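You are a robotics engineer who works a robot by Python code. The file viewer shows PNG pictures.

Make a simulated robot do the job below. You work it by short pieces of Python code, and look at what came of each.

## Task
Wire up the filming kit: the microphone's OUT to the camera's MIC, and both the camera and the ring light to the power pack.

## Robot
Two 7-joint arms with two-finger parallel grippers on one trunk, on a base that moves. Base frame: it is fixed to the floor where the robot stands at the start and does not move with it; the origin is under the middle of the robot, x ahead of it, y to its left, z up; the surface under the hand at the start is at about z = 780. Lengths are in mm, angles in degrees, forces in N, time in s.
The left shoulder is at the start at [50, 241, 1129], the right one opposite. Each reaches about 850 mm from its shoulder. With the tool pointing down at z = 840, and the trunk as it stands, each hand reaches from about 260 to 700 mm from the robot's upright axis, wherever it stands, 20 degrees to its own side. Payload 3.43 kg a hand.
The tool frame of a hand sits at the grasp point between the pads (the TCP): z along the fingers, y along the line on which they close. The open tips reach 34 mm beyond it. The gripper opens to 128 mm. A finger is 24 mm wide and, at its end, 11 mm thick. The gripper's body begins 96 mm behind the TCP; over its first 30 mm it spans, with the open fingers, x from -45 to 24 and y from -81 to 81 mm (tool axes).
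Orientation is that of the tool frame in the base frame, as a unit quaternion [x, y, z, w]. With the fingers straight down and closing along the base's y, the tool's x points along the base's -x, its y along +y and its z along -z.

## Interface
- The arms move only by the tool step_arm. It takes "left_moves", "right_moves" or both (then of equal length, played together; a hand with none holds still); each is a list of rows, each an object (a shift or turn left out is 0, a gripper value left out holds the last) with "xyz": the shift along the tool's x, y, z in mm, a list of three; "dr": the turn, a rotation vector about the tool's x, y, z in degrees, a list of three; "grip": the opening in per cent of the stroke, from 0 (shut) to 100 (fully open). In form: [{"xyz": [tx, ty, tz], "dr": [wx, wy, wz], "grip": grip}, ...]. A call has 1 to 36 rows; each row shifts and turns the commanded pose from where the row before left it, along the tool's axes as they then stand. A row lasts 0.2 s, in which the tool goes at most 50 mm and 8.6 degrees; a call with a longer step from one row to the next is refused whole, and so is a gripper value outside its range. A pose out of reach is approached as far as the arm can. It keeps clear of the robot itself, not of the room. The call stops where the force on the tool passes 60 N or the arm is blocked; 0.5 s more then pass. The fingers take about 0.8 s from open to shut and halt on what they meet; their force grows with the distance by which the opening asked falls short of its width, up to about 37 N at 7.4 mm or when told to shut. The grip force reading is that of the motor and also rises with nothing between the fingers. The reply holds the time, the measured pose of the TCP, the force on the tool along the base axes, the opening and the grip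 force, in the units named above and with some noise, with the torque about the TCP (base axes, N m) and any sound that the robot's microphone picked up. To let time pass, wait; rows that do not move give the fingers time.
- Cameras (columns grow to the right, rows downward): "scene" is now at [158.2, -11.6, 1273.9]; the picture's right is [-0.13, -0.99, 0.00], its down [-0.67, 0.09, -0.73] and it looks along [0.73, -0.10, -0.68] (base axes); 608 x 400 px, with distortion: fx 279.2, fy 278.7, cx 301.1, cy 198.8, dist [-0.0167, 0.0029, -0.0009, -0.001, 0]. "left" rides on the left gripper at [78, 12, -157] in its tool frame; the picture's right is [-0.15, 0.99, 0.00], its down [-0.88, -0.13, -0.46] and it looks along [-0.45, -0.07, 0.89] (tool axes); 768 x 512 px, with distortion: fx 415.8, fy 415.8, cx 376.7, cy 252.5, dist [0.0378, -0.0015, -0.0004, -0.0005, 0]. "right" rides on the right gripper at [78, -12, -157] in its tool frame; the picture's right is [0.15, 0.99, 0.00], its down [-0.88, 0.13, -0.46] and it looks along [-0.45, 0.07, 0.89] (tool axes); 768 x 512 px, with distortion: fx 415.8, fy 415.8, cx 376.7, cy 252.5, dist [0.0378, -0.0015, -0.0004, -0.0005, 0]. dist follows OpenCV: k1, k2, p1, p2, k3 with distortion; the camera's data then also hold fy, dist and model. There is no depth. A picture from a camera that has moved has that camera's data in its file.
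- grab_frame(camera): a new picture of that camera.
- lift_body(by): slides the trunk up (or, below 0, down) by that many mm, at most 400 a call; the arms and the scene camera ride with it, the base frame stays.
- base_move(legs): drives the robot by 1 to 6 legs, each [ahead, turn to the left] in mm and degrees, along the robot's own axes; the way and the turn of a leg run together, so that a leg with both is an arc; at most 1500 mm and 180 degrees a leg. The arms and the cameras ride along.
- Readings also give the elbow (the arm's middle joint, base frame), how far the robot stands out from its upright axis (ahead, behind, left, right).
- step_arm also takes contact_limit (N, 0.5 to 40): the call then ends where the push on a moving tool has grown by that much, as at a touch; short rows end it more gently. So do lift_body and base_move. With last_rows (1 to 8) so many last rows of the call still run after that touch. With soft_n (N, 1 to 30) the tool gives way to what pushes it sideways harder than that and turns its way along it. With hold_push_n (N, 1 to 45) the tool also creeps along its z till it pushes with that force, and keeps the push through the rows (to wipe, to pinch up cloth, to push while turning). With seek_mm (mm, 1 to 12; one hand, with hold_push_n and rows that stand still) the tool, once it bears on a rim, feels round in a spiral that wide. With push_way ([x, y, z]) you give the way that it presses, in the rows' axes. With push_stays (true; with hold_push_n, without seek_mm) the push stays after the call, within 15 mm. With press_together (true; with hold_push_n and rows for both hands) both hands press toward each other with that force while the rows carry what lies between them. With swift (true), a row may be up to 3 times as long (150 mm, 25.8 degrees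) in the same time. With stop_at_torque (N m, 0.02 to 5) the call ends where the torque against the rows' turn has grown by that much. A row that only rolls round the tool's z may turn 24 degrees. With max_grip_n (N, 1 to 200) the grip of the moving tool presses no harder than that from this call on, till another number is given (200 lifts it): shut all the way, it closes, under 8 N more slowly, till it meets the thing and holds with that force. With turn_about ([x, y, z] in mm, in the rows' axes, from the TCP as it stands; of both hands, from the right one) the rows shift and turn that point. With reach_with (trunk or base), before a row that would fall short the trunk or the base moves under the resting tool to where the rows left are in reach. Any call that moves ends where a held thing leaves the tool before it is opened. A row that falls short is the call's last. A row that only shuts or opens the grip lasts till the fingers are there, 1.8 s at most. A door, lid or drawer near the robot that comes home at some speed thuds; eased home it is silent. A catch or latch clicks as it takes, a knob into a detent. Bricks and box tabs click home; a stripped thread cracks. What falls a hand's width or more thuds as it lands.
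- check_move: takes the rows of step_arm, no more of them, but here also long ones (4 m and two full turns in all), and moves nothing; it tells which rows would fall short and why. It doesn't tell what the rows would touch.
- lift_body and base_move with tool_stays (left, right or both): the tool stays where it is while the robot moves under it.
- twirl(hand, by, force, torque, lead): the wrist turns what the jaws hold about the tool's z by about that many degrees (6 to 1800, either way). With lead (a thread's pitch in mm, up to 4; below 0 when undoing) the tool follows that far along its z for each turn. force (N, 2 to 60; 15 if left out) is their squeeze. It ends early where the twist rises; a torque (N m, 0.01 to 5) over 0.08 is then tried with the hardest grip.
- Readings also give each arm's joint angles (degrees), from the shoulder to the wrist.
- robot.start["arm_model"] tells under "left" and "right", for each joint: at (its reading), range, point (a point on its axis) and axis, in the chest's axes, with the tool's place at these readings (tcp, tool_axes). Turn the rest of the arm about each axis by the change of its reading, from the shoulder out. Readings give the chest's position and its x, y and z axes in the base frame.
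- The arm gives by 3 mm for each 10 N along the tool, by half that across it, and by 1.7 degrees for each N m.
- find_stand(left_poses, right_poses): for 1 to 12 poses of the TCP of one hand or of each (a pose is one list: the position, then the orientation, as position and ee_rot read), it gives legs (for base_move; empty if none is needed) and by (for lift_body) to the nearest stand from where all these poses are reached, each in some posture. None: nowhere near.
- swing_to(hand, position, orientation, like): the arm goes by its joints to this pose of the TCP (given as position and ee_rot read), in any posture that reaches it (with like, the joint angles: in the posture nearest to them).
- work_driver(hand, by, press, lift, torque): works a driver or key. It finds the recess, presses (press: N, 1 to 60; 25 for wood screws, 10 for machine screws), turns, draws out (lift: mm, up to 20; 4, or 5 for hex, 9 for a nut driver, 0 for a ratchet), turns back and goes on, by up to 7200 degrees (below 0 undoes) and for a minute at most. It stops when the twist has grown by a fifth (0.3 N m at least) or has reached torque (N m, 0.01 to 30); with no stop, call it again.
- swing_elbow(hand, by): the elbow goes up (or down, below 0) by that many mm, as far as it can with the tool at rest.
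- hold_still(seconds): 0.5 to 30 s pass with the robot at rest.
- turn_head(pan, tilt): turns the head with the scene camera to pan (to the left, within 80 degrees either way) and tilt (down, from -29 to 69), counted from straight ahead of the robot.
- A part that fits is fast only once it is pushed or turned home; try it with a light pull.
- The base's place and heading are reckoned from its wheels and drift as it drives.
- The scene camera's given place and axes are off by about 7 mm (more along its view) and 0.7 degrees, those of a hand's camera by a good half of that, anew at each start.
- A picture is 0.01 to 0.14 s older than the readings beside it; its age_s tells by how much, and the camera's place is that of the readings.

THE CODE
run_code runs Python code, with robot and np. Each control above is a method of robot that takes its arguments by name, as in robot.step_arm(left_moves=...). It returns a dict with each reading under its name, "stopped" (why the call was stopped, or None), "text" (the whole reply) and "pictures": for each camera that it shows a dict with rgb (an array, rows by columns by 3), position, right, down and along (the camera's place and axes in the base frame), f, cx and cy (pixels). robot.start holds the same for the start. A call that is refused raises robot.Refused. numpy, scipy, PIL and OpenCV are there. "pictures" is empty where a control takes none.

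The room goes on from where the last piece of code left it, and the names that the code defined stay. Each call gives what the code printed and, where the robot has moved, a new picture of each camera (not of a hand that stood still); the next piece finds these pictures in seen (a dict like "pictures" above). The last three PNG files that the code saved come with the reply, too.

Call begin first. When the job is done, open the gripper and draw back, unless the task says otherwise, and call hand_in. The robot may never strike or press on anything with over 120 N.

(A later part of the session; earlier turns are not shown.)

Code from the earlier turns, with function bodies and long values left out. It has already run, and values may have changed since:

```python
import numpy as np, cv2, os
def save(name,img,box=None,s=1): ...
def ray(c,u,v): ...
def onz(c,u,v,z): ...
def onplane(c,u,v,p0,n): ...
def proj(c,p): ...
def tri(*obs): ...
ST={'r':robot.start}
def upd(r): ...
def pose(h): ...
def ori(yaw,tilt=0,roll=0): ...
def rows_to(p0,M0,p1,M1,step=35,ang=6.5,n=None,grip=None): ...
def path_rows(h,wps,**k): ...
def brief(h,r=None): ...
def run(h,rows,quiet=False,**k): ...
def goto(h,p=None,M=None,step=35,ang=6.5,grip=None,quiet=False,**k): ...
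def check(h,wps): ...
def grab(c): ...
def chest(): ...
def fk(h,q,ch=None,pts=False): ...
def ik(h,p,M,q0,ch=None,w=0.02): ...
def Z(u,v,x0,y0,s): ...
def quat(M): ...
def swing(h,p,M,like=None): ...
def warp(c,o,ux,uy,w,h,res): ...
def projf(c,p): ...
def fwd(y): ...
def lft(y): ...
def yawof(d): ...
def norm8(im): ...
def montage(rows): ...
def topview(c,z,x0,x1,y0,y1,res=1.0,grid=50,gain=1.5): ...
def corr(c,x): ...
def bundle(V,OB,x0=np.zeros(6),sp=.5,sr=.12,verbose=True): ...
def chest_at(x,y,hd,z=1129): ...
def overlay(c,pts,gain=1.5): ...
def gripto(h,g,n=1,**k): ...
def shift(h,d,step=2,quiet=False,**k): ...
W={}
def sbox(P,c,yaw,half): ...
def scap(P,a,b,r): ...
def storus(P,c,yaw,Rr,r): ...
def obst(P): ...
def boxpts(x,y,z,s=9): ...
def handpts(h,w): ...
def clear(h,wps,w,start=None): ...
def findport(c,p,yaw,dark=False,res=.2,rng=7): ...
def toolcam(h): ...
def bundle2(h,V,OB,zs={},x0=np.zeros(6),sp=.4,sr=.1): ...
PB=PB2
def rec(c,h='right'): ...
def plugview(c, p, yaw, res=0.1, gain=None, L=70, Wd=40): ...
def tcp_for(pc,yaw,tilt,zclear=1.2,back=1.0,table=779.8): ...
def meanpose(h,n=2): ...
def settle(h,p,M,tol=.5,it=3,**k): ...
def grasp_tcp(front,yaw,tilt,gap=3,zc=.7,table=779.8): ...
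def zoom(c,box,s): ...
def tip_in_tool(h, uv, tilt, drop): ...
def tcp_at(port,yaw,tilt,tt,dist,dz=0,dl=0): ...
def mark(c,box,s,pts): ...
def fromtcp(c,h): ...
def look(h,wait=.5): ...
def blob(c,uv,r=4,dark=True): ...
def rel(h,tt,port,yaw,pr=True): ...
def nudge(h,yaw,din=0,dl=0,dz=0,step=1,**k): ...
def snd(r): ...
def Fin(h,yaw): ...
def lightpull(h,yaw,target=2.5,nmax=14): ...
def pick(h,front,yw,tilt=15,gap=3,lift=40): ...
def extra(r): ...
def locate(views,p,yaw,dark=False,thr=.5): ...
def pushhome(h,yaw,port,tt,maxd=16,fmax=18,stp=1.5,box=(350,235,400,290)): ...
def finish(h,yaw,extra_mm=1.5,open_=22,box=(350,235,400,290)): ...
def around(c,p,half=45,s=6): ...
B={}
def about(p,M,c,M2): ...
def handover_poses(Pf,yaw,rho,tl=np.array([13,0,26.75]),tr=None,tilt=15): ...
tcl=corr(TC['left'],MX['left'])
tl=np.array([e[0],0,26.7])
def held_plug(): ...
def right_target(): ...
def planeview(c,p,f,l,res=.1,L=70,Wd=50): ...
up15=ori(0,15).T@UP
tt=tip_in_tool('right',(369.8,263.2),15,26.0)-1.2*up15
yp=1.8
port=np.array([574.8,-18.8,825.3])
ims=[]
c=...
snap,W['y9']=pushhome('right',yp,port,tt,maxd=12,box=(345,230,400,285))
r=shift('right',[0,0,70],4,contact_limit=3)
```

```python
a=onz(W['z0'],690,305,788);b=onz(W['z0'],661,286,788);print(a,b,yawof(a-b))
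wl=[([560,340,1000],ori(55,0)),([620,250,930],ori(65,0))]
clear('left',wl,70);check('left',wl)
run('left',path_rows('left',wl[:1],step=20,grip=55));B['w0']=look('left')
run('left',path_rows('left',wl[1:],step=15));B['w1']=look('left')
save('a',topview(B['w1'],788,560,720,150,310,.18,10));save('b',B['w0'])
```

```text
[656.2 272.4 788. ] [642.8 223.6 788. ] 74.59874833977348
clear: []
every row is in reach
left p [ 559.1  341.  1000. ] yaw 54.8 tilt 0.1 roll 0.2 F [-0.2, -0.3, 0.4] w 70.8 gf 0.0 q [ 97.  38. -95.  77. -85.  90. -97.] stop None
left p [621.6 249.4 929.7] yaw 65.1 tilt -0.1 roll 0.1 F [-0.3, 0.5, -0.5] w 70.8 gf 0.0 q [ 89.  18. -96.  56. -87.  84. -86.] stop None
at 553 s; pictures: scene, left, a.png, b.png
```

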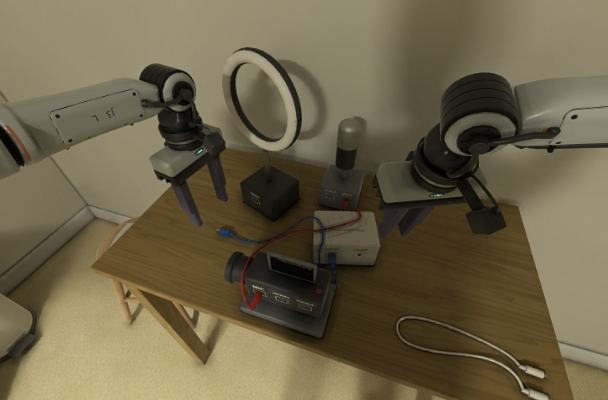

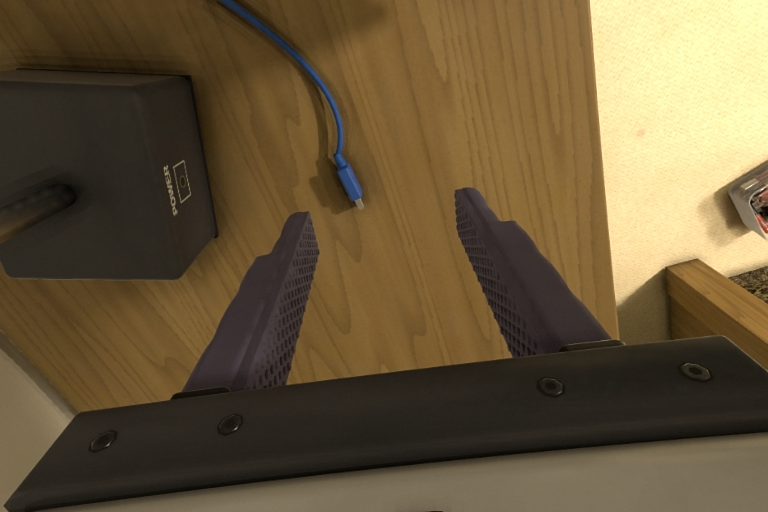

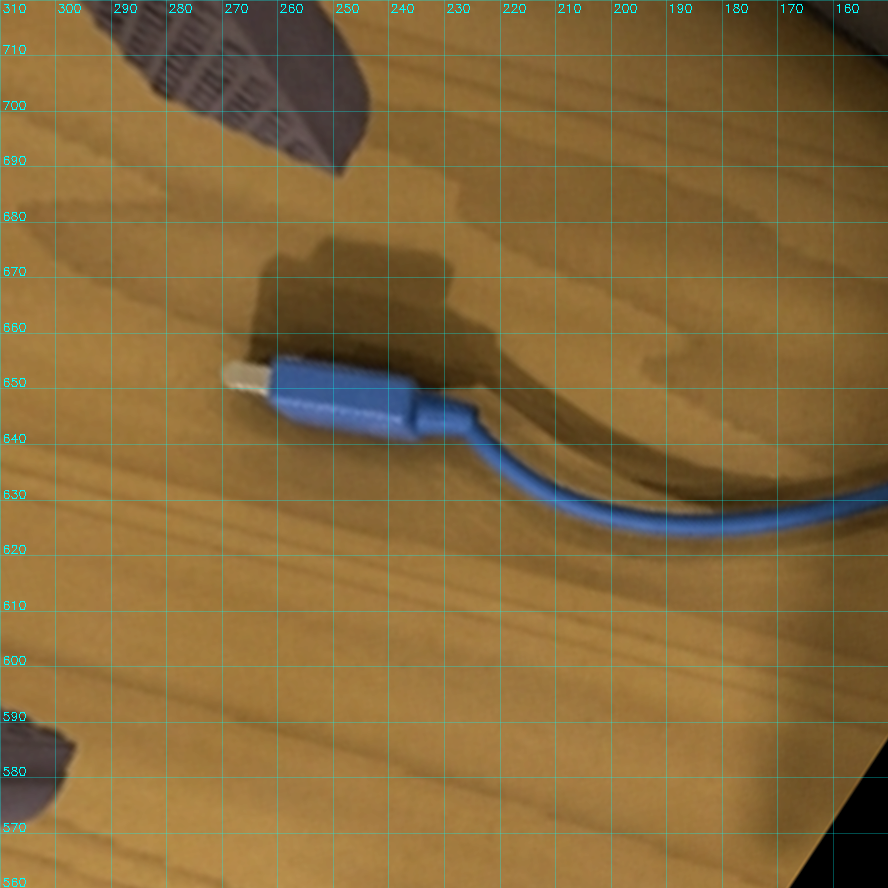

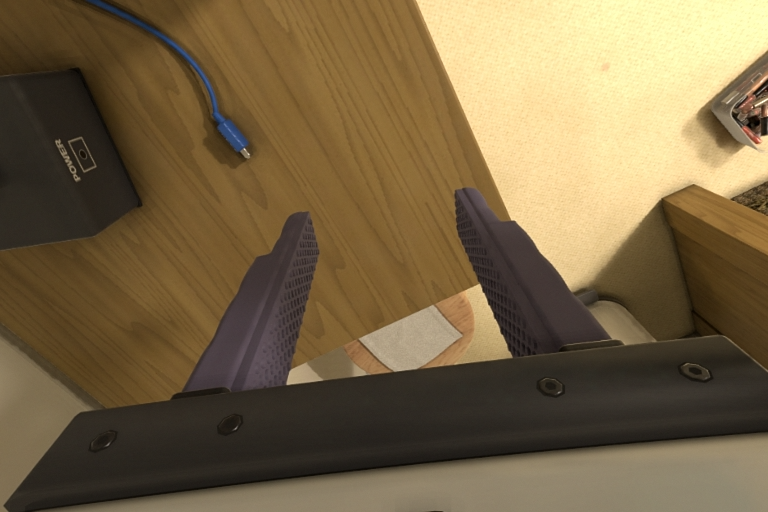

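```python
ya=80.5;Ma=ori(ya,0);fb=np.array([650,258.3,788.2]);pa=fb+13*fwd(ya);pa[2]=815
clear('left',[(pa+[0,0,25],Ma),(pa,Ma),(pa+[0,0,150],Ma)],21);check('left',[(pa+[0,0,25],Ma),(pa,Ma)])
goto('left',pa+[0,0,25],Ma,step=10,grip=16)
B['w2']=c=look('left');p,M=c['tcp']
ref=p-13*fwd(ya);ref[2]=796.5
save('a',plugview(c,ref,ya,L=60))
```

```text
clear: [(1.0, 'fing', 'table', 1)]
every row is in reach
left p [650.8 271.2 838.7] yaw 80.9 tilt -0.4 roll 0.0 F [-0.6, 0.6, -0.3] w 20.3 gf 0.2 q [ 79.   8. -97.  31. -88.  77. -86.] stop None
at 556 s; pictures: scene, left, a.png
```

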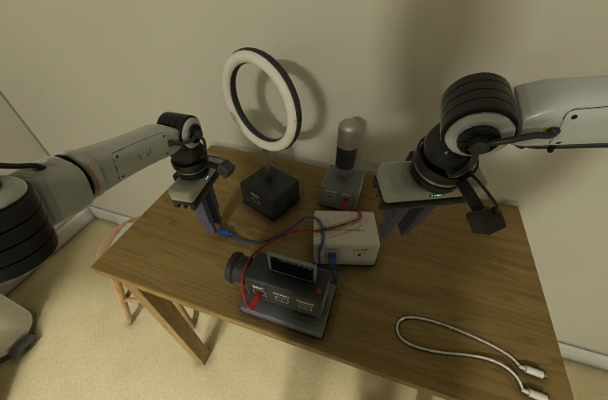

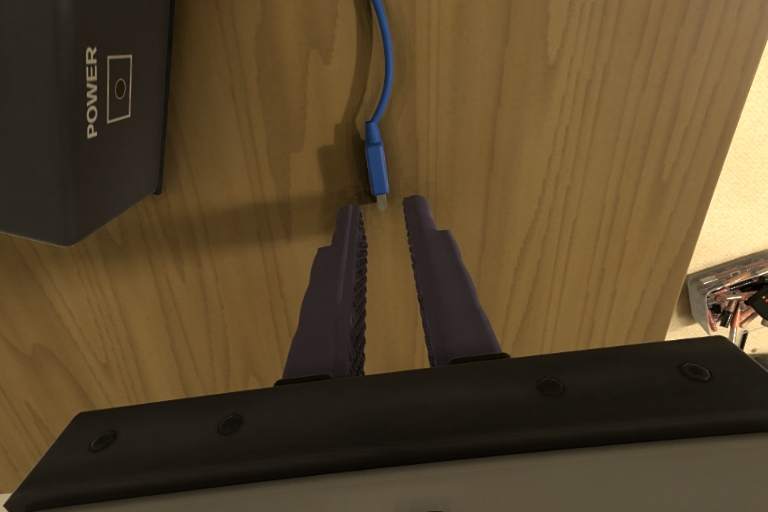

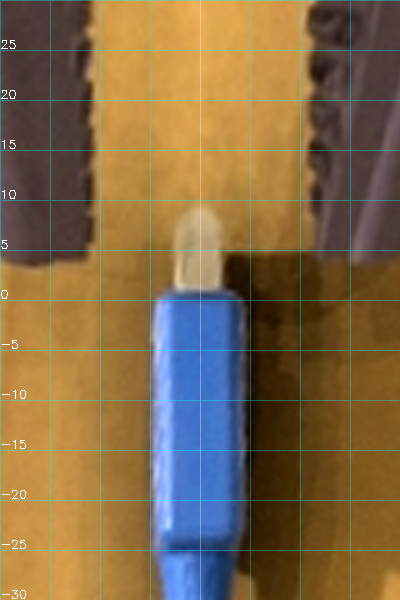

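```python
shift('left',1.3*fwd(ya)+[0,0,-19],3,quiet=True)
r=shift('left',[0,0,-9],.7,contact_limit=2.5)
shift('left',[0,0,1],1,quiet=True)
B['v2']=look('left')
gripto('left',0,3,max_grip_n=200)
B['v3']=look('left')
shift('left',[0,0,40],5)
B['v4']=look('left')
save('a',montage([[zoom(B[k],(340,120,430,250),5) for k in('v2','v3','v4')]]))
Pf=np.array([570,130,1170.]);hy=10
(pl,Ml),(pr,Mr)=handover_poses(Pf,hy,45,tl)
wl=[([635,250,980],ori(70,0,0)),([610,210,1110],ori(40,0,-22)),(pl,Ml)]
wr=[([520,-80,1200],ori(8,15,30)),(pr-90*Mr[:,2],Mr),(pr,Mr)]
clear('left',wl,4);check('left',wl);clear('right',wr,30);check('right',wr)
```

```text
left p [652.7 271.6 814.6] yaw 80.9 tilt -0.4 roll 0.0 F [0.1, -1.4, 0.3] w 20.3 gf 0.0 q [ 76.   4. -97.  22. -88.  75. -90.] stop stopped in row 13 (left hand): the force on the tool changed by as much as was asked; the commanded pose now lies on the row's line, as far along as the tool got
left p [651.4 273.3 814.3] yaw 80.9 tilt -0.4 roll 0.0 F [-0.3, -0.2, 0.0] w 3.3 gf 37.4 q [ 77.   4. -97.  23. -88.  75. -90.] stop None
left p [651.  272.9 856.9] yaw 81.1 tilt -0.4 roll 0.0 F [0.0, -0.7, -0.2] w 3.3 gf 36.6 q [ 81.   9. -97.  33. -88.  78. -85.] stop None
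clear: []
every row is in reach
clear: []
every row is in reach
at 566 s; pictures: scene, left, a.png
```

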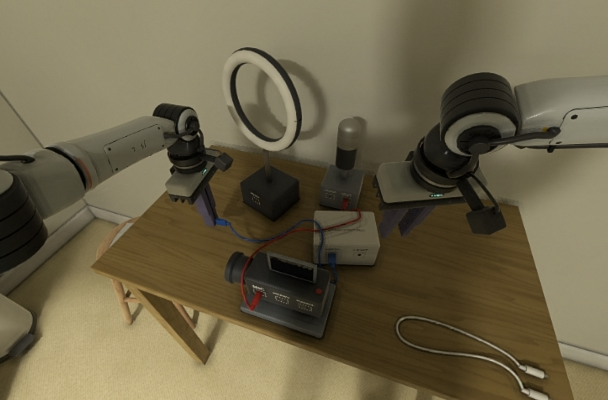

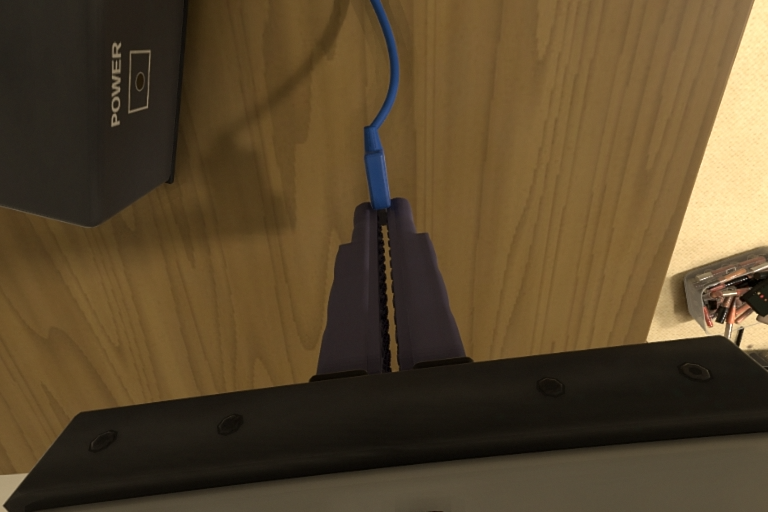

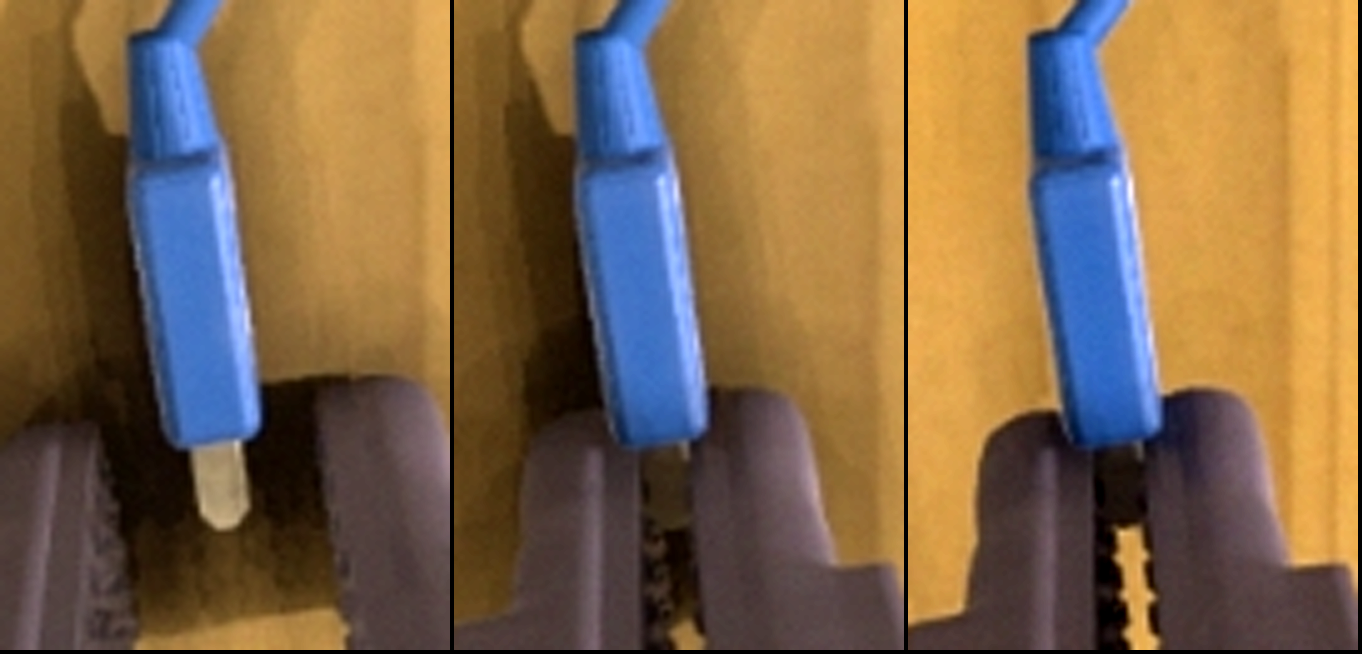

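```python
r=run('left',path_rows('left',wl,step=10,ang=4),contact_limit=3)
if not r['stopped']:
    meanpose('left',1)
    pr2,Mr2,F,M0=right_target();upv=-M0[:,2];pr2=pr2+1.0*M0[:,0]
    print(pr2,pr)
    r=run('right',path_rows('right',[wr[0],(pr2+90*upv,Mr2)],step=18,grip=25))
    r=goto('right',pr2+45*upv,Mr2,step=5,contact_limit=3)
    W['x0']=c=look('right');B['x0']=look('left',0)
    save('a',planeview(c,F+4.5*upv,-M0[:,0],M0[:,1]))
```

```text
left p [ 579.8  148.2 1185.9] yaw 9.9 tilt 0.2 roll -44.7 F [-0.8, -0.4, 0.2] w 3.3 gf 37.3 q [  94.   32.  -67.   74.  -62.   82. -133.] stop None
[ 549.4  104.9 1185.2] [ 550.1  107.8 1188.4]
right p [ 559.8   40.3 1249. ] yaw 10.5 tilt 21.2 roll 45.2 F [0.2, 0.4, 0.1] w 31.7 gf 0.1 q [ 116.   42.  -88.   94.  -57.   62. -120.] stop None
right p [ 553.2   74.1 1216.6] yaw 10.0 tilt 21.0 roll 45.2 F [-1.0, -0.1, -0.7] w 31.7 gf 0.1 q [ 116.   39.  -92.   97.  -60.   55. -116.] stop None
at 590 s; pictures: scene, right, left, a.png
```

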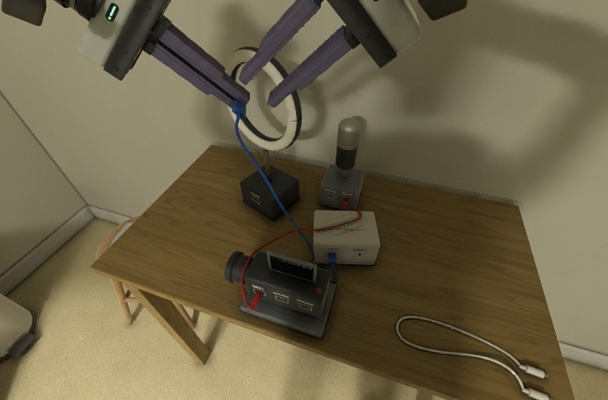

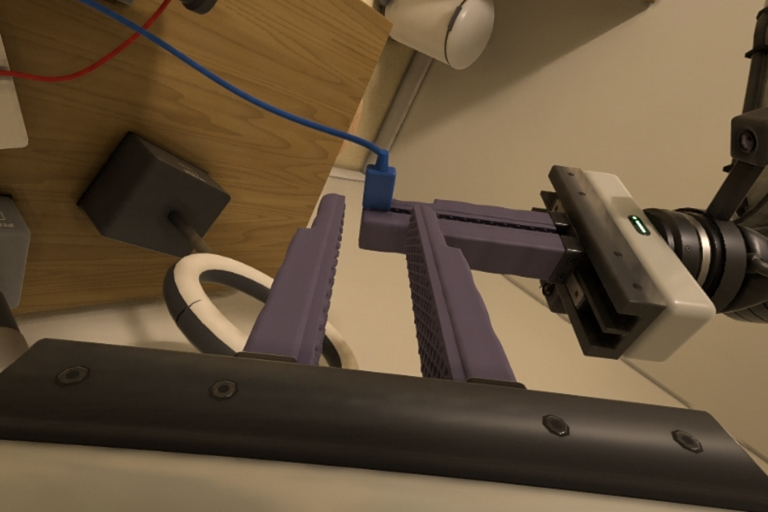

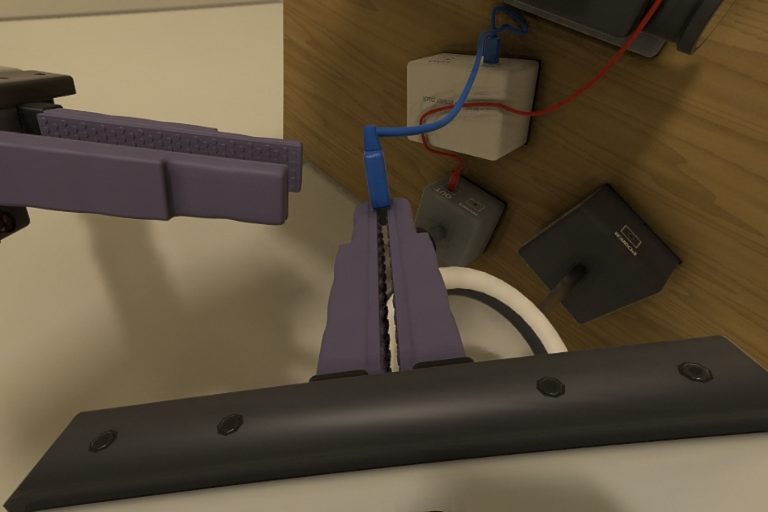

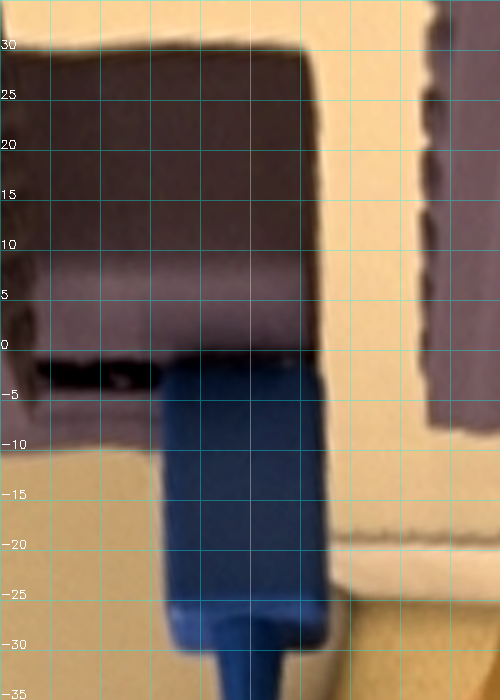

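```python
r=shift('right',-45*upv+.5*M0[:,1],2.5,contact_limit=3)
W['x1']=c=look('right');B['x1']=look('left',0)
save('a',montage([[zoom(c,(310,160,450,300),5),zoom(B['x1'],(310,110,450,250),5)]]))
```

```text
right p [ 549.3  105.1 1184.2] yaw 10.0 tilt 21.0 roll 45.2 F [0.5, -0.6, -0.1] w 31.7 gf 0.0 q [ 113.   35.  -94.   98.  -65.   49. -112.] stop None
at 595 s; pictures: scene, right, a.png
```

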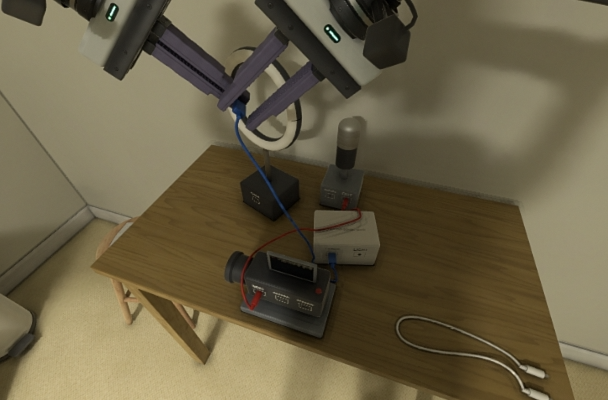

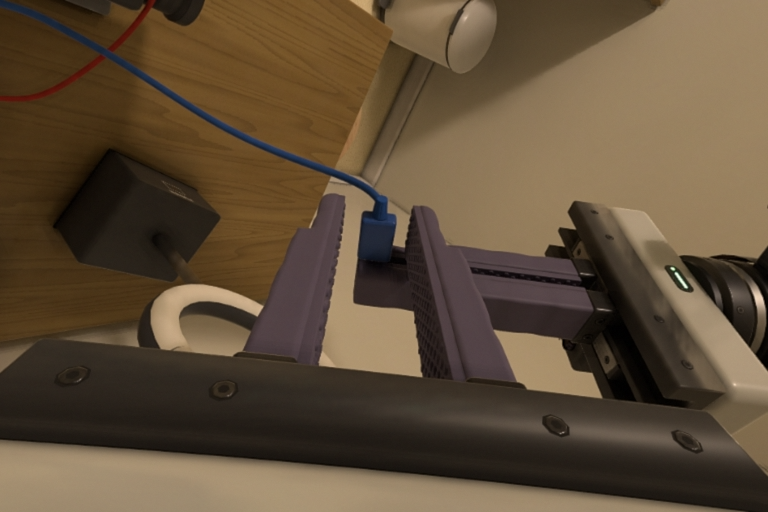

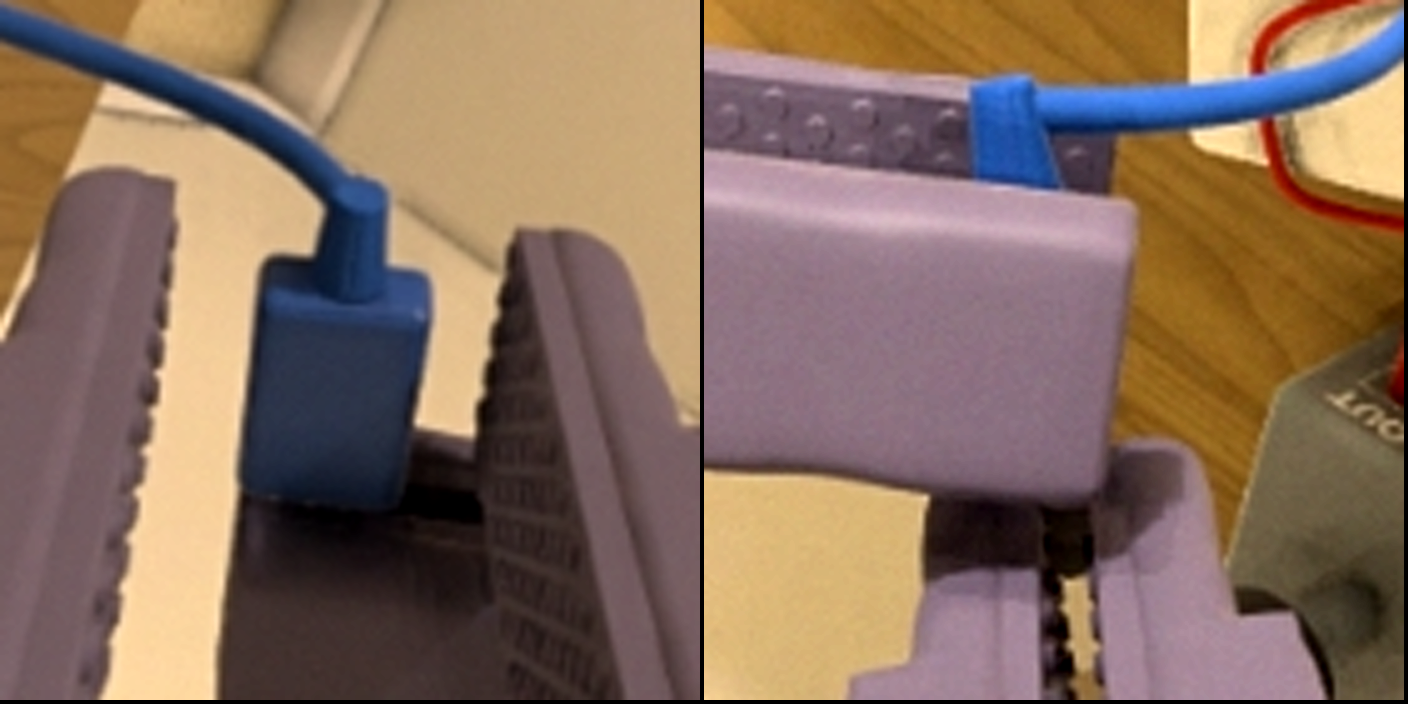

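```python
shift('right',.7*M0[:,1],1,quiet=True)
cn=onplane(tcl,391.8,128.5,[0,0,42.7],np.array([0,0,1.]));drop=35.95-cn[1];print(cn,drop)
gripto('right',0,3,max_grip_n=200);print(ST['r']['left_contact_force'],ST['r']['right_contact_force'])
W['x2']=look('right')
gripto('left',20,2)
W['x3']=look('right')
p,M=pose('left')
shift('left',-12*M[:,0],3,contact_limit=3)
shift('left',-80*M[:,2],8)
W['x4']=look('right')
save('a',montage([[zoom(W[k],(335,170,425,290),5) for k in('x2','x3','x4')]]))
run('left',path_rows('left',[([520,340,1230],ori(20,0,-25)),([440,480,1130],ori(25,0,0))],step=20))
```

```text
[43.1 10.1 42.7] 25.825893460806356
right p [ 549.6  106.8 1185.3] yaw 10.0 tilt 21.2 roll 45.2 F [-0.1, 0.3, -0.4] w 16.0 gf 36.7 q [ 113.   35.  -94.   98.  -65.   49. -112.] stop None
[0.8, -0.3, -1.1] [-0.1, 0.3, -0.4]
left p [ 580.5  148.  1185.8] yaw 10.0 tilt 0.3 roll -44.8 F [0.5, 0.3, 0.3] w 25.1 gf 0.1 q [  94.   32.  -67.   74.  -62.   82. -133.] stop None
left p [ 590.6  150.2 1187.5] yaw 9.9 tilt 0.2 roll -44.7 F [-0.1, -0.5, -0.2] w 25.1 gf 0.0 q [  94.   30.  -67.   70.  -62.   84. -135.] stop None
left p [ 580.7  207.5 1244.6] yaw 10.0 tilt 0.3 roll -44.8 F [-0.6, -0.1, 0.4] w 25.1 gf 0.1 q [ 100.   32.  -64.   62.  -60.   94. -138.] stop None
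left p [ 442.8  478.7 1128.8] yaw 24.6 tilt 0.0 roll -0.4 F [-0.1, -0.8, -0.1] w 25.1 gf 0.1 q [ 107.   64.  -84.   87.  -83.  112. -139.] stop None
at 607 s; pictures: scene, right, left, a.png
```

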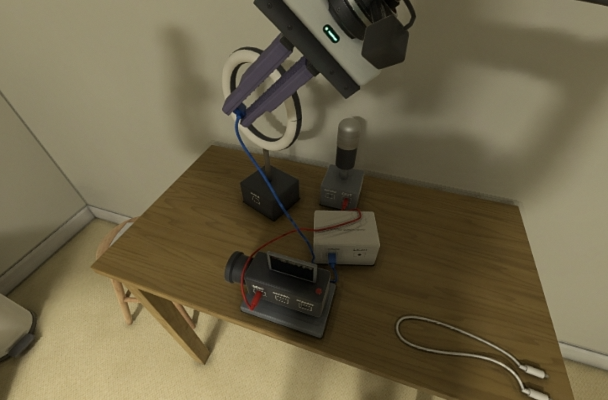

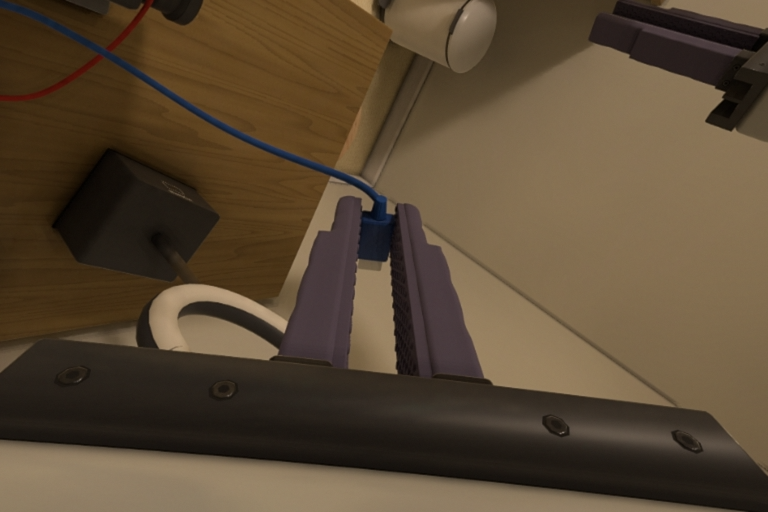

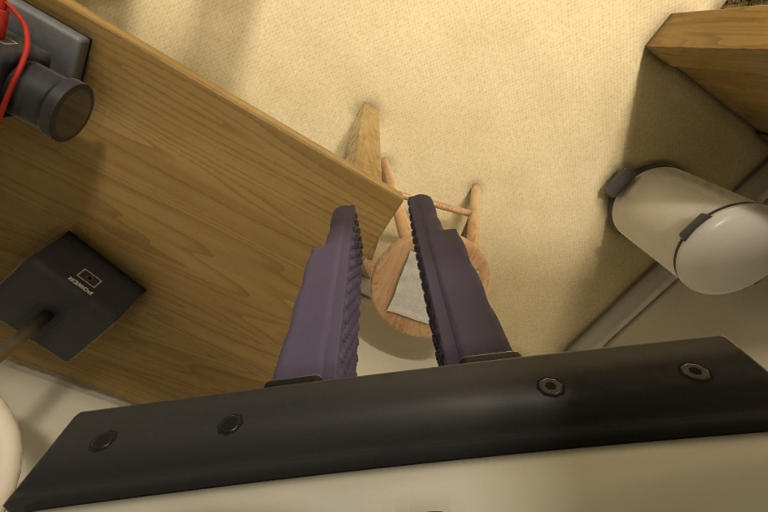

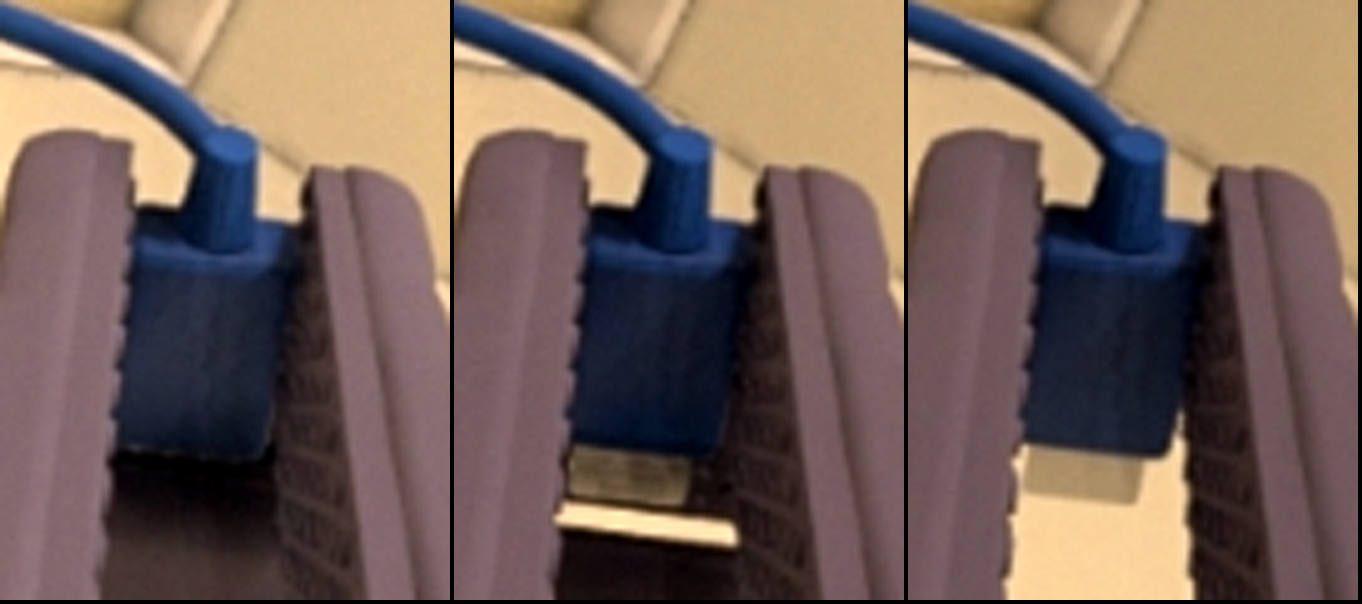

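```python
tt=tip_in_tool('right',(369.2,269.6),15,drop-1.2)-1.2*up15;print(tt,ori(0,15)@tt)
yc=-15.3;port=np.array([442.8,32.8,846.])
pp,Mi=tcp_at(port,yc,15,tt,7)
wr=[([560,-20,1230],ori(0,18,15)),([545,-180,1180],ori(-10,18)),([490,-270,1050],ori(-15,15)),([420,-200,950],Mi),([390,-60,900],Mi),(pp-15*fwd(yc)+[0,0,15],Mi),(pp,Mi),(pp+17*fwd(yc),Mi)]
clear('right',wr,16);r=check('right',wr)
```

```text
[-26.    0.4  33.7] [ 33.8   0.4 -25.8]
clear: [(2.7, 'fing', 'cam', 7)]
right hand would fall short: row 7 (row 7: joint 4 at its end (1 is at the shoulder); short by 12.0 mm and 0.0 degrees; another posture of the arm reaches the last pose; with reach_with the robot looks for a place from which the rows are in reach)
at 607 s; pictures: scene
```

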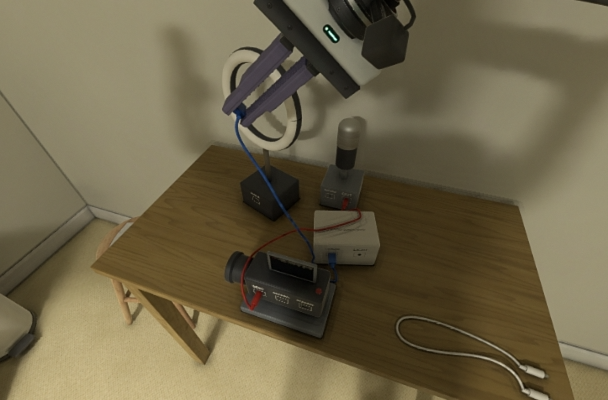

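```python
wr=[([560,-20,1230],ori(0,18,15)),([550,-180,1180],ori(-10,18)),([520,-270,1050],ori(-15,15)),([460,-200,940],Mi),([410,-70,900],Mi),(pp-15*fwd(yc)+[0,0,15],Mi),(pp,Mi),(pp+17*fwd(yc),Mi)]
clear('right',wr,16);r=check('right',wr)
if 'every row' in r['text']: r=run('right',path_rows('right',wr[:3],step=9,ang=4),contact_limit=3)
Sx=look('scene');save('a',Sx,(220,160,560,400),4)
```

```text
clear: [(2.7, 'fing', 'cam', 7)]
every row is in reach
right p [ 520.4 -271.1 1049. ] yaw -14.9 tilt 14.9 roll 0.1 F [1.0, 0.1, -0.3] w 16.0 gf 37.0 q [ 128.   73. -118.  123.  -90.   87. -107.] stop None
at 627 s; pictures: scene, right, a.png
```

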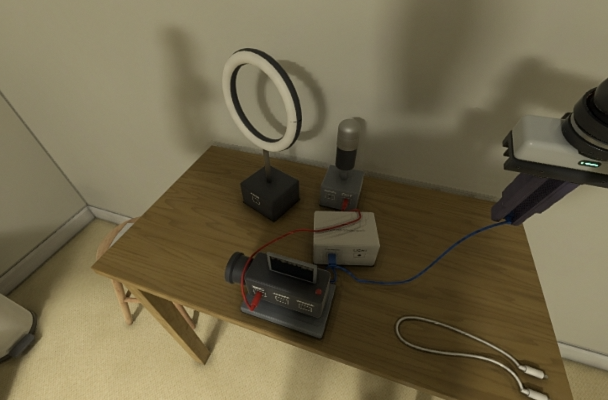

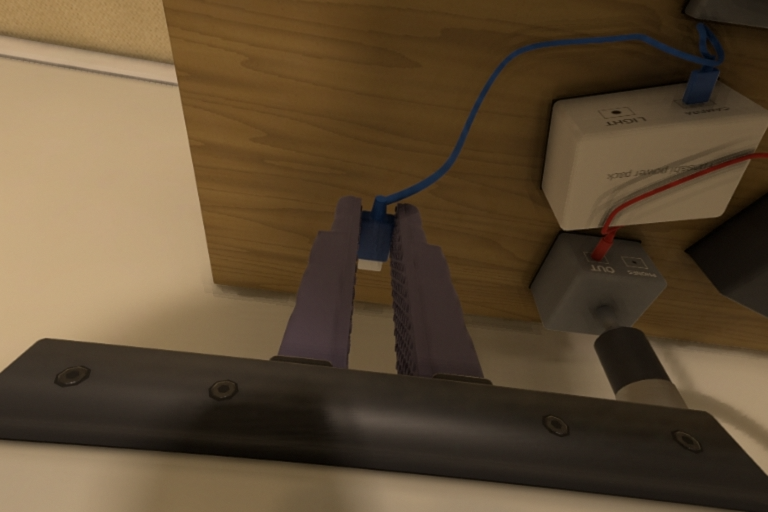

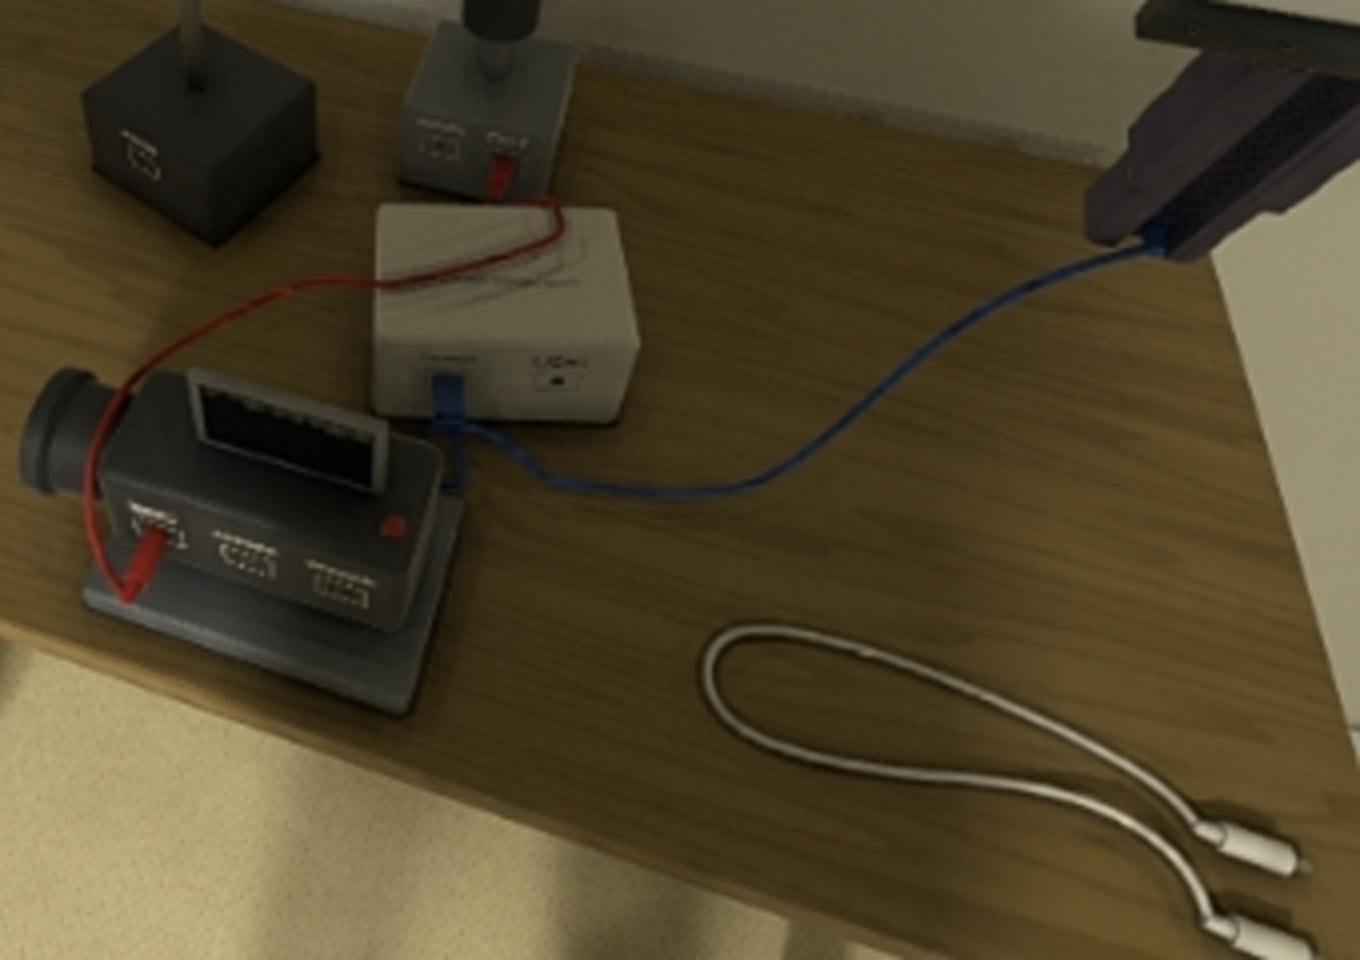

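```python
wr[3]=([445,-190,950],Mi);wr[4]=([385,-50,905],Mi)
r=check('right',wr[3:])
if 'every row' in r['text']:
    r=run('right',path_rows('right',wr[3:5],step=8,ang=4),contact_limit=3);W['k0']=look('right')
    r=goto('right',*wr[5],step=6,contact_limit=3);W['k1']=look('right')
    r=goto('right',*wr[6],step=3,contact_limit=3);W['k2']=c=look('right')
    for k,q in(('cPW',port),('cPH',PB['cPH'])): print(k);locate(['k0','k1','k2'],q,yc)
    p,M=c['tcp'];o=rel('right',tt,port,yc);tipw=p+M@tt
    save('a',mark(c,(320,210,490,320),7,[(port,(0,255,0)),(tipw,(255,0,0)),(tipw-o[0]*fwd(yc),(0,100,255))]))
```

```text
every row is in reach
right p [384.6 -47.2 906.3] yaw -15.4 tilt 14.9 roll 0.3 F [-1.1, 0.1, -0.4] w 16.0 gf 37.1 q [ 102.   22. -117.  134. -108.   77.  -41.] stop None
right p [390.7  45.8 885.2] yaw -15.3 tilt 15.1 roll -0.4 F [-0.1, 0.0, -0.1] w 16.0 gf 37.4 q [  97.    5. -113.  116. -104.   78.  -42.] stop None
right p [403.9  44.4 871.8] yaw -15.3 tilt 14.9 roll 0.0 F [0.0, -0.4, -1.7] w 16.0 gf 37.5 q [  95.    6. -115.  115. -106.   76.  -43.] stop None
cPW
  k0 off (left,up) 1.2 -1.8 score 0.78
  k1 off (left,up) -0.4 -1.2 score 0.52
  k2 off (left,up) 1.0 -1.2 score 0.48
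  -> [440.2  32.9 847.4] [-2.6  0.1  1.4] [0.0, 0.0]
cPH
  k0 off (left,up) 1.6 -1.4 score 0.83
  k1 off (left,up) -0.6 -1.0 score 0.53
  k2 off (left,up) 0.8 -1.0 score 0.58
  -> [451.3  76.1 847.5] [-2.5 -0.1  1.5] [0.1, 0.7, 0.7]
tip rel port (in,left,up) [-6.8  1.3  0. ] F [-1.  -0.1 -0.2] T [0.0, -0.01, 0.0]
at 648 s; pictures: scene, right, a.png
```

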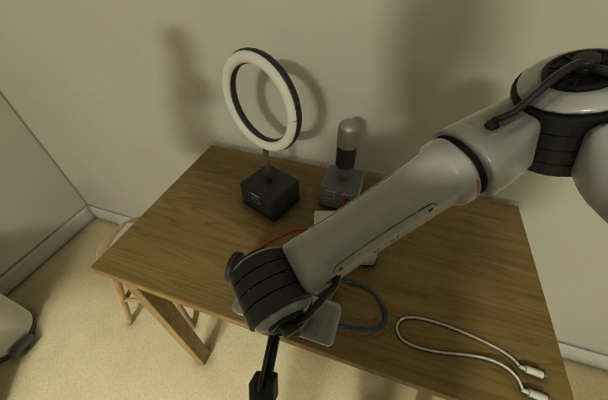

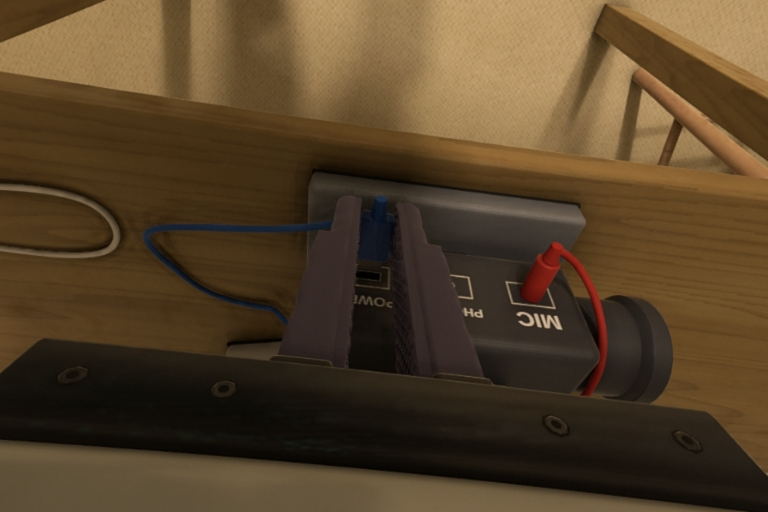

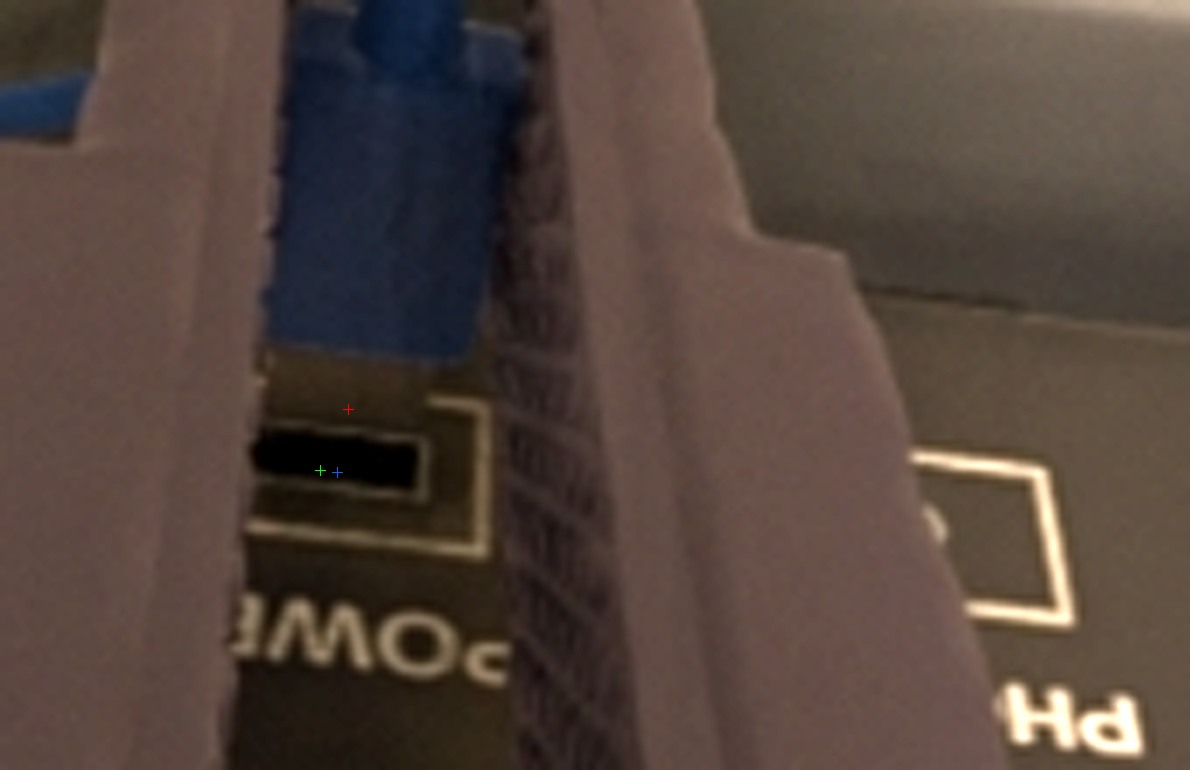

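```python
port=np.array([441.4,33.6,846.])
nudge('right',yc,1.5,-.3,-.3)
c=look('right');i1=zoom(c,(335,235,415,305),7)
r=nudge('right',yc,7.5,step=.6,contact_limit=5);print(r['stopped'])
W['k3']=c=look('right');rel('right',tt,port,yc)
save('a',montage([[i1,zoom(c,(335,235,415,305),7)]]))
```

```text
None
tip rel port (in,left,up) [ 1.4 -0.   2.7] F [-1.1  0.6 -0.3] T [-0.02, 0.06, -0.03]
at 653 s; pictures: scene, right, a.png
```

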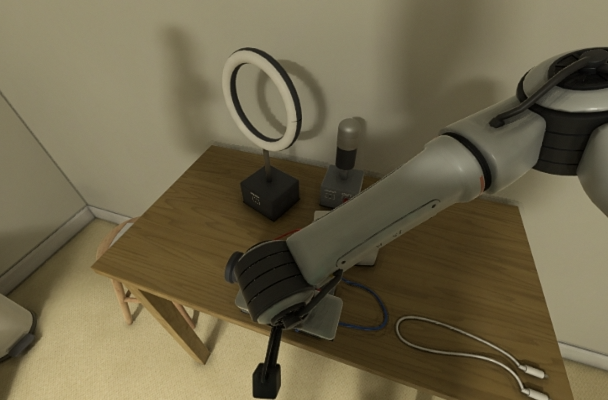

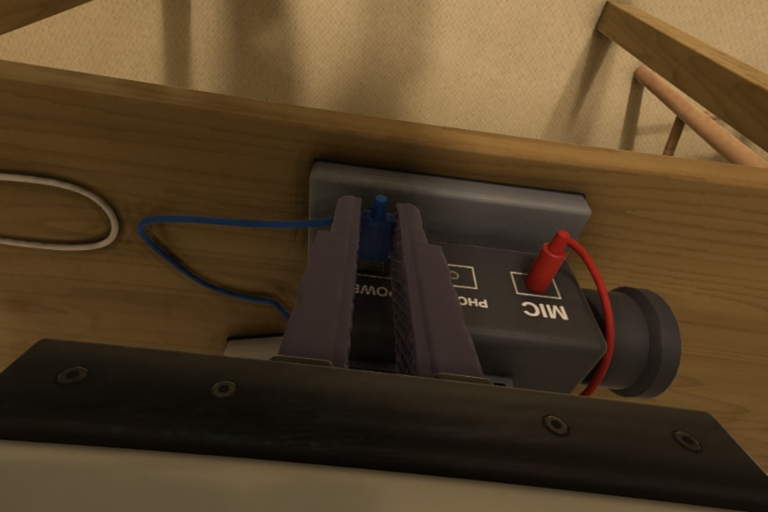

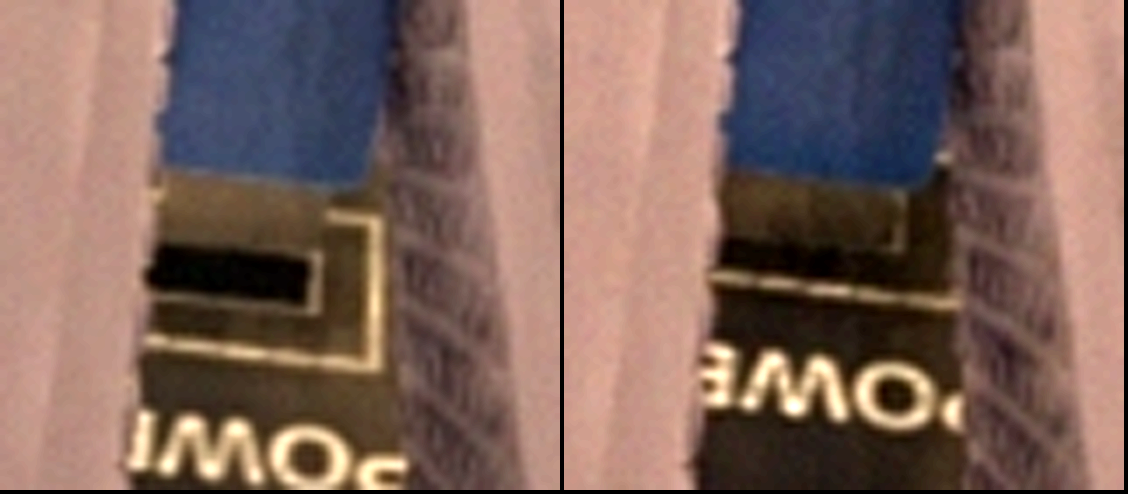

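```python
snap,W['k4']=pushhome('right',yc,port,tt,maxd=15,box=(345,238,400,293));print(snap)
```

```text
1.5 tip rel port (in,left,up) [ 1.4 -0.   2.6] F [-4.3  0.3  0.1] T [0.01, 0.06, 0.01]
3.0 tip rel port (in,left,up) [ 3.5 -0.8 -0.9] F [-3.4  0.2 -4.7] T [0.05, 0.18, 0.02]
4.5 tip rel port (in,left,up) [ 3.9 -0.7 -0.9] F [-4.6  1.5 -5.5] T [0.08, 0.27, 0.03]
6.0 tip rel port (in,left,up) [ 3.9 -0.7 -0.9] F [-5.7 -0.2 -4.5] T [0.04, 0.27, 0.0]
7.5 tip rel port (in,left,up) [ 6.3 -0.9 -0.8] F [-5.  -0.8 -7.4] T [-0.03, 0.31, -0.05]
9.0 tip rel port (in,left,up) [ 7.3 -2.  -0.2] F [-7.7 -0.2 -4.2] T [0.07, 0.32, 0.0]
10.5 tip rel port (in,left,up) [ 7.4 -2.  -0.2] F [-8.1 -0.7 -4. ] T [0.04, 0.31, -0.03]
12.0 tip rel port (in,left,up) [10.5 -1.5 -0.4] F [-8.8 -3.4 -3.7] T [0.02, 0.37, -0.06]
13.5 tip rel port (in,left,up) [11.2 -2.1  0.6] F [-8.6 -2.6 -4.9] T [-0.1, 0.24, -0.11]
15.0 tip rel port (in,left,up) [11.4 -2.8 -0.3] F [-9.4 -3.1 -3. ] T [-0.04, 0.34, -0.1]
False
at 666 s; pictures: scene, right, a.png
```

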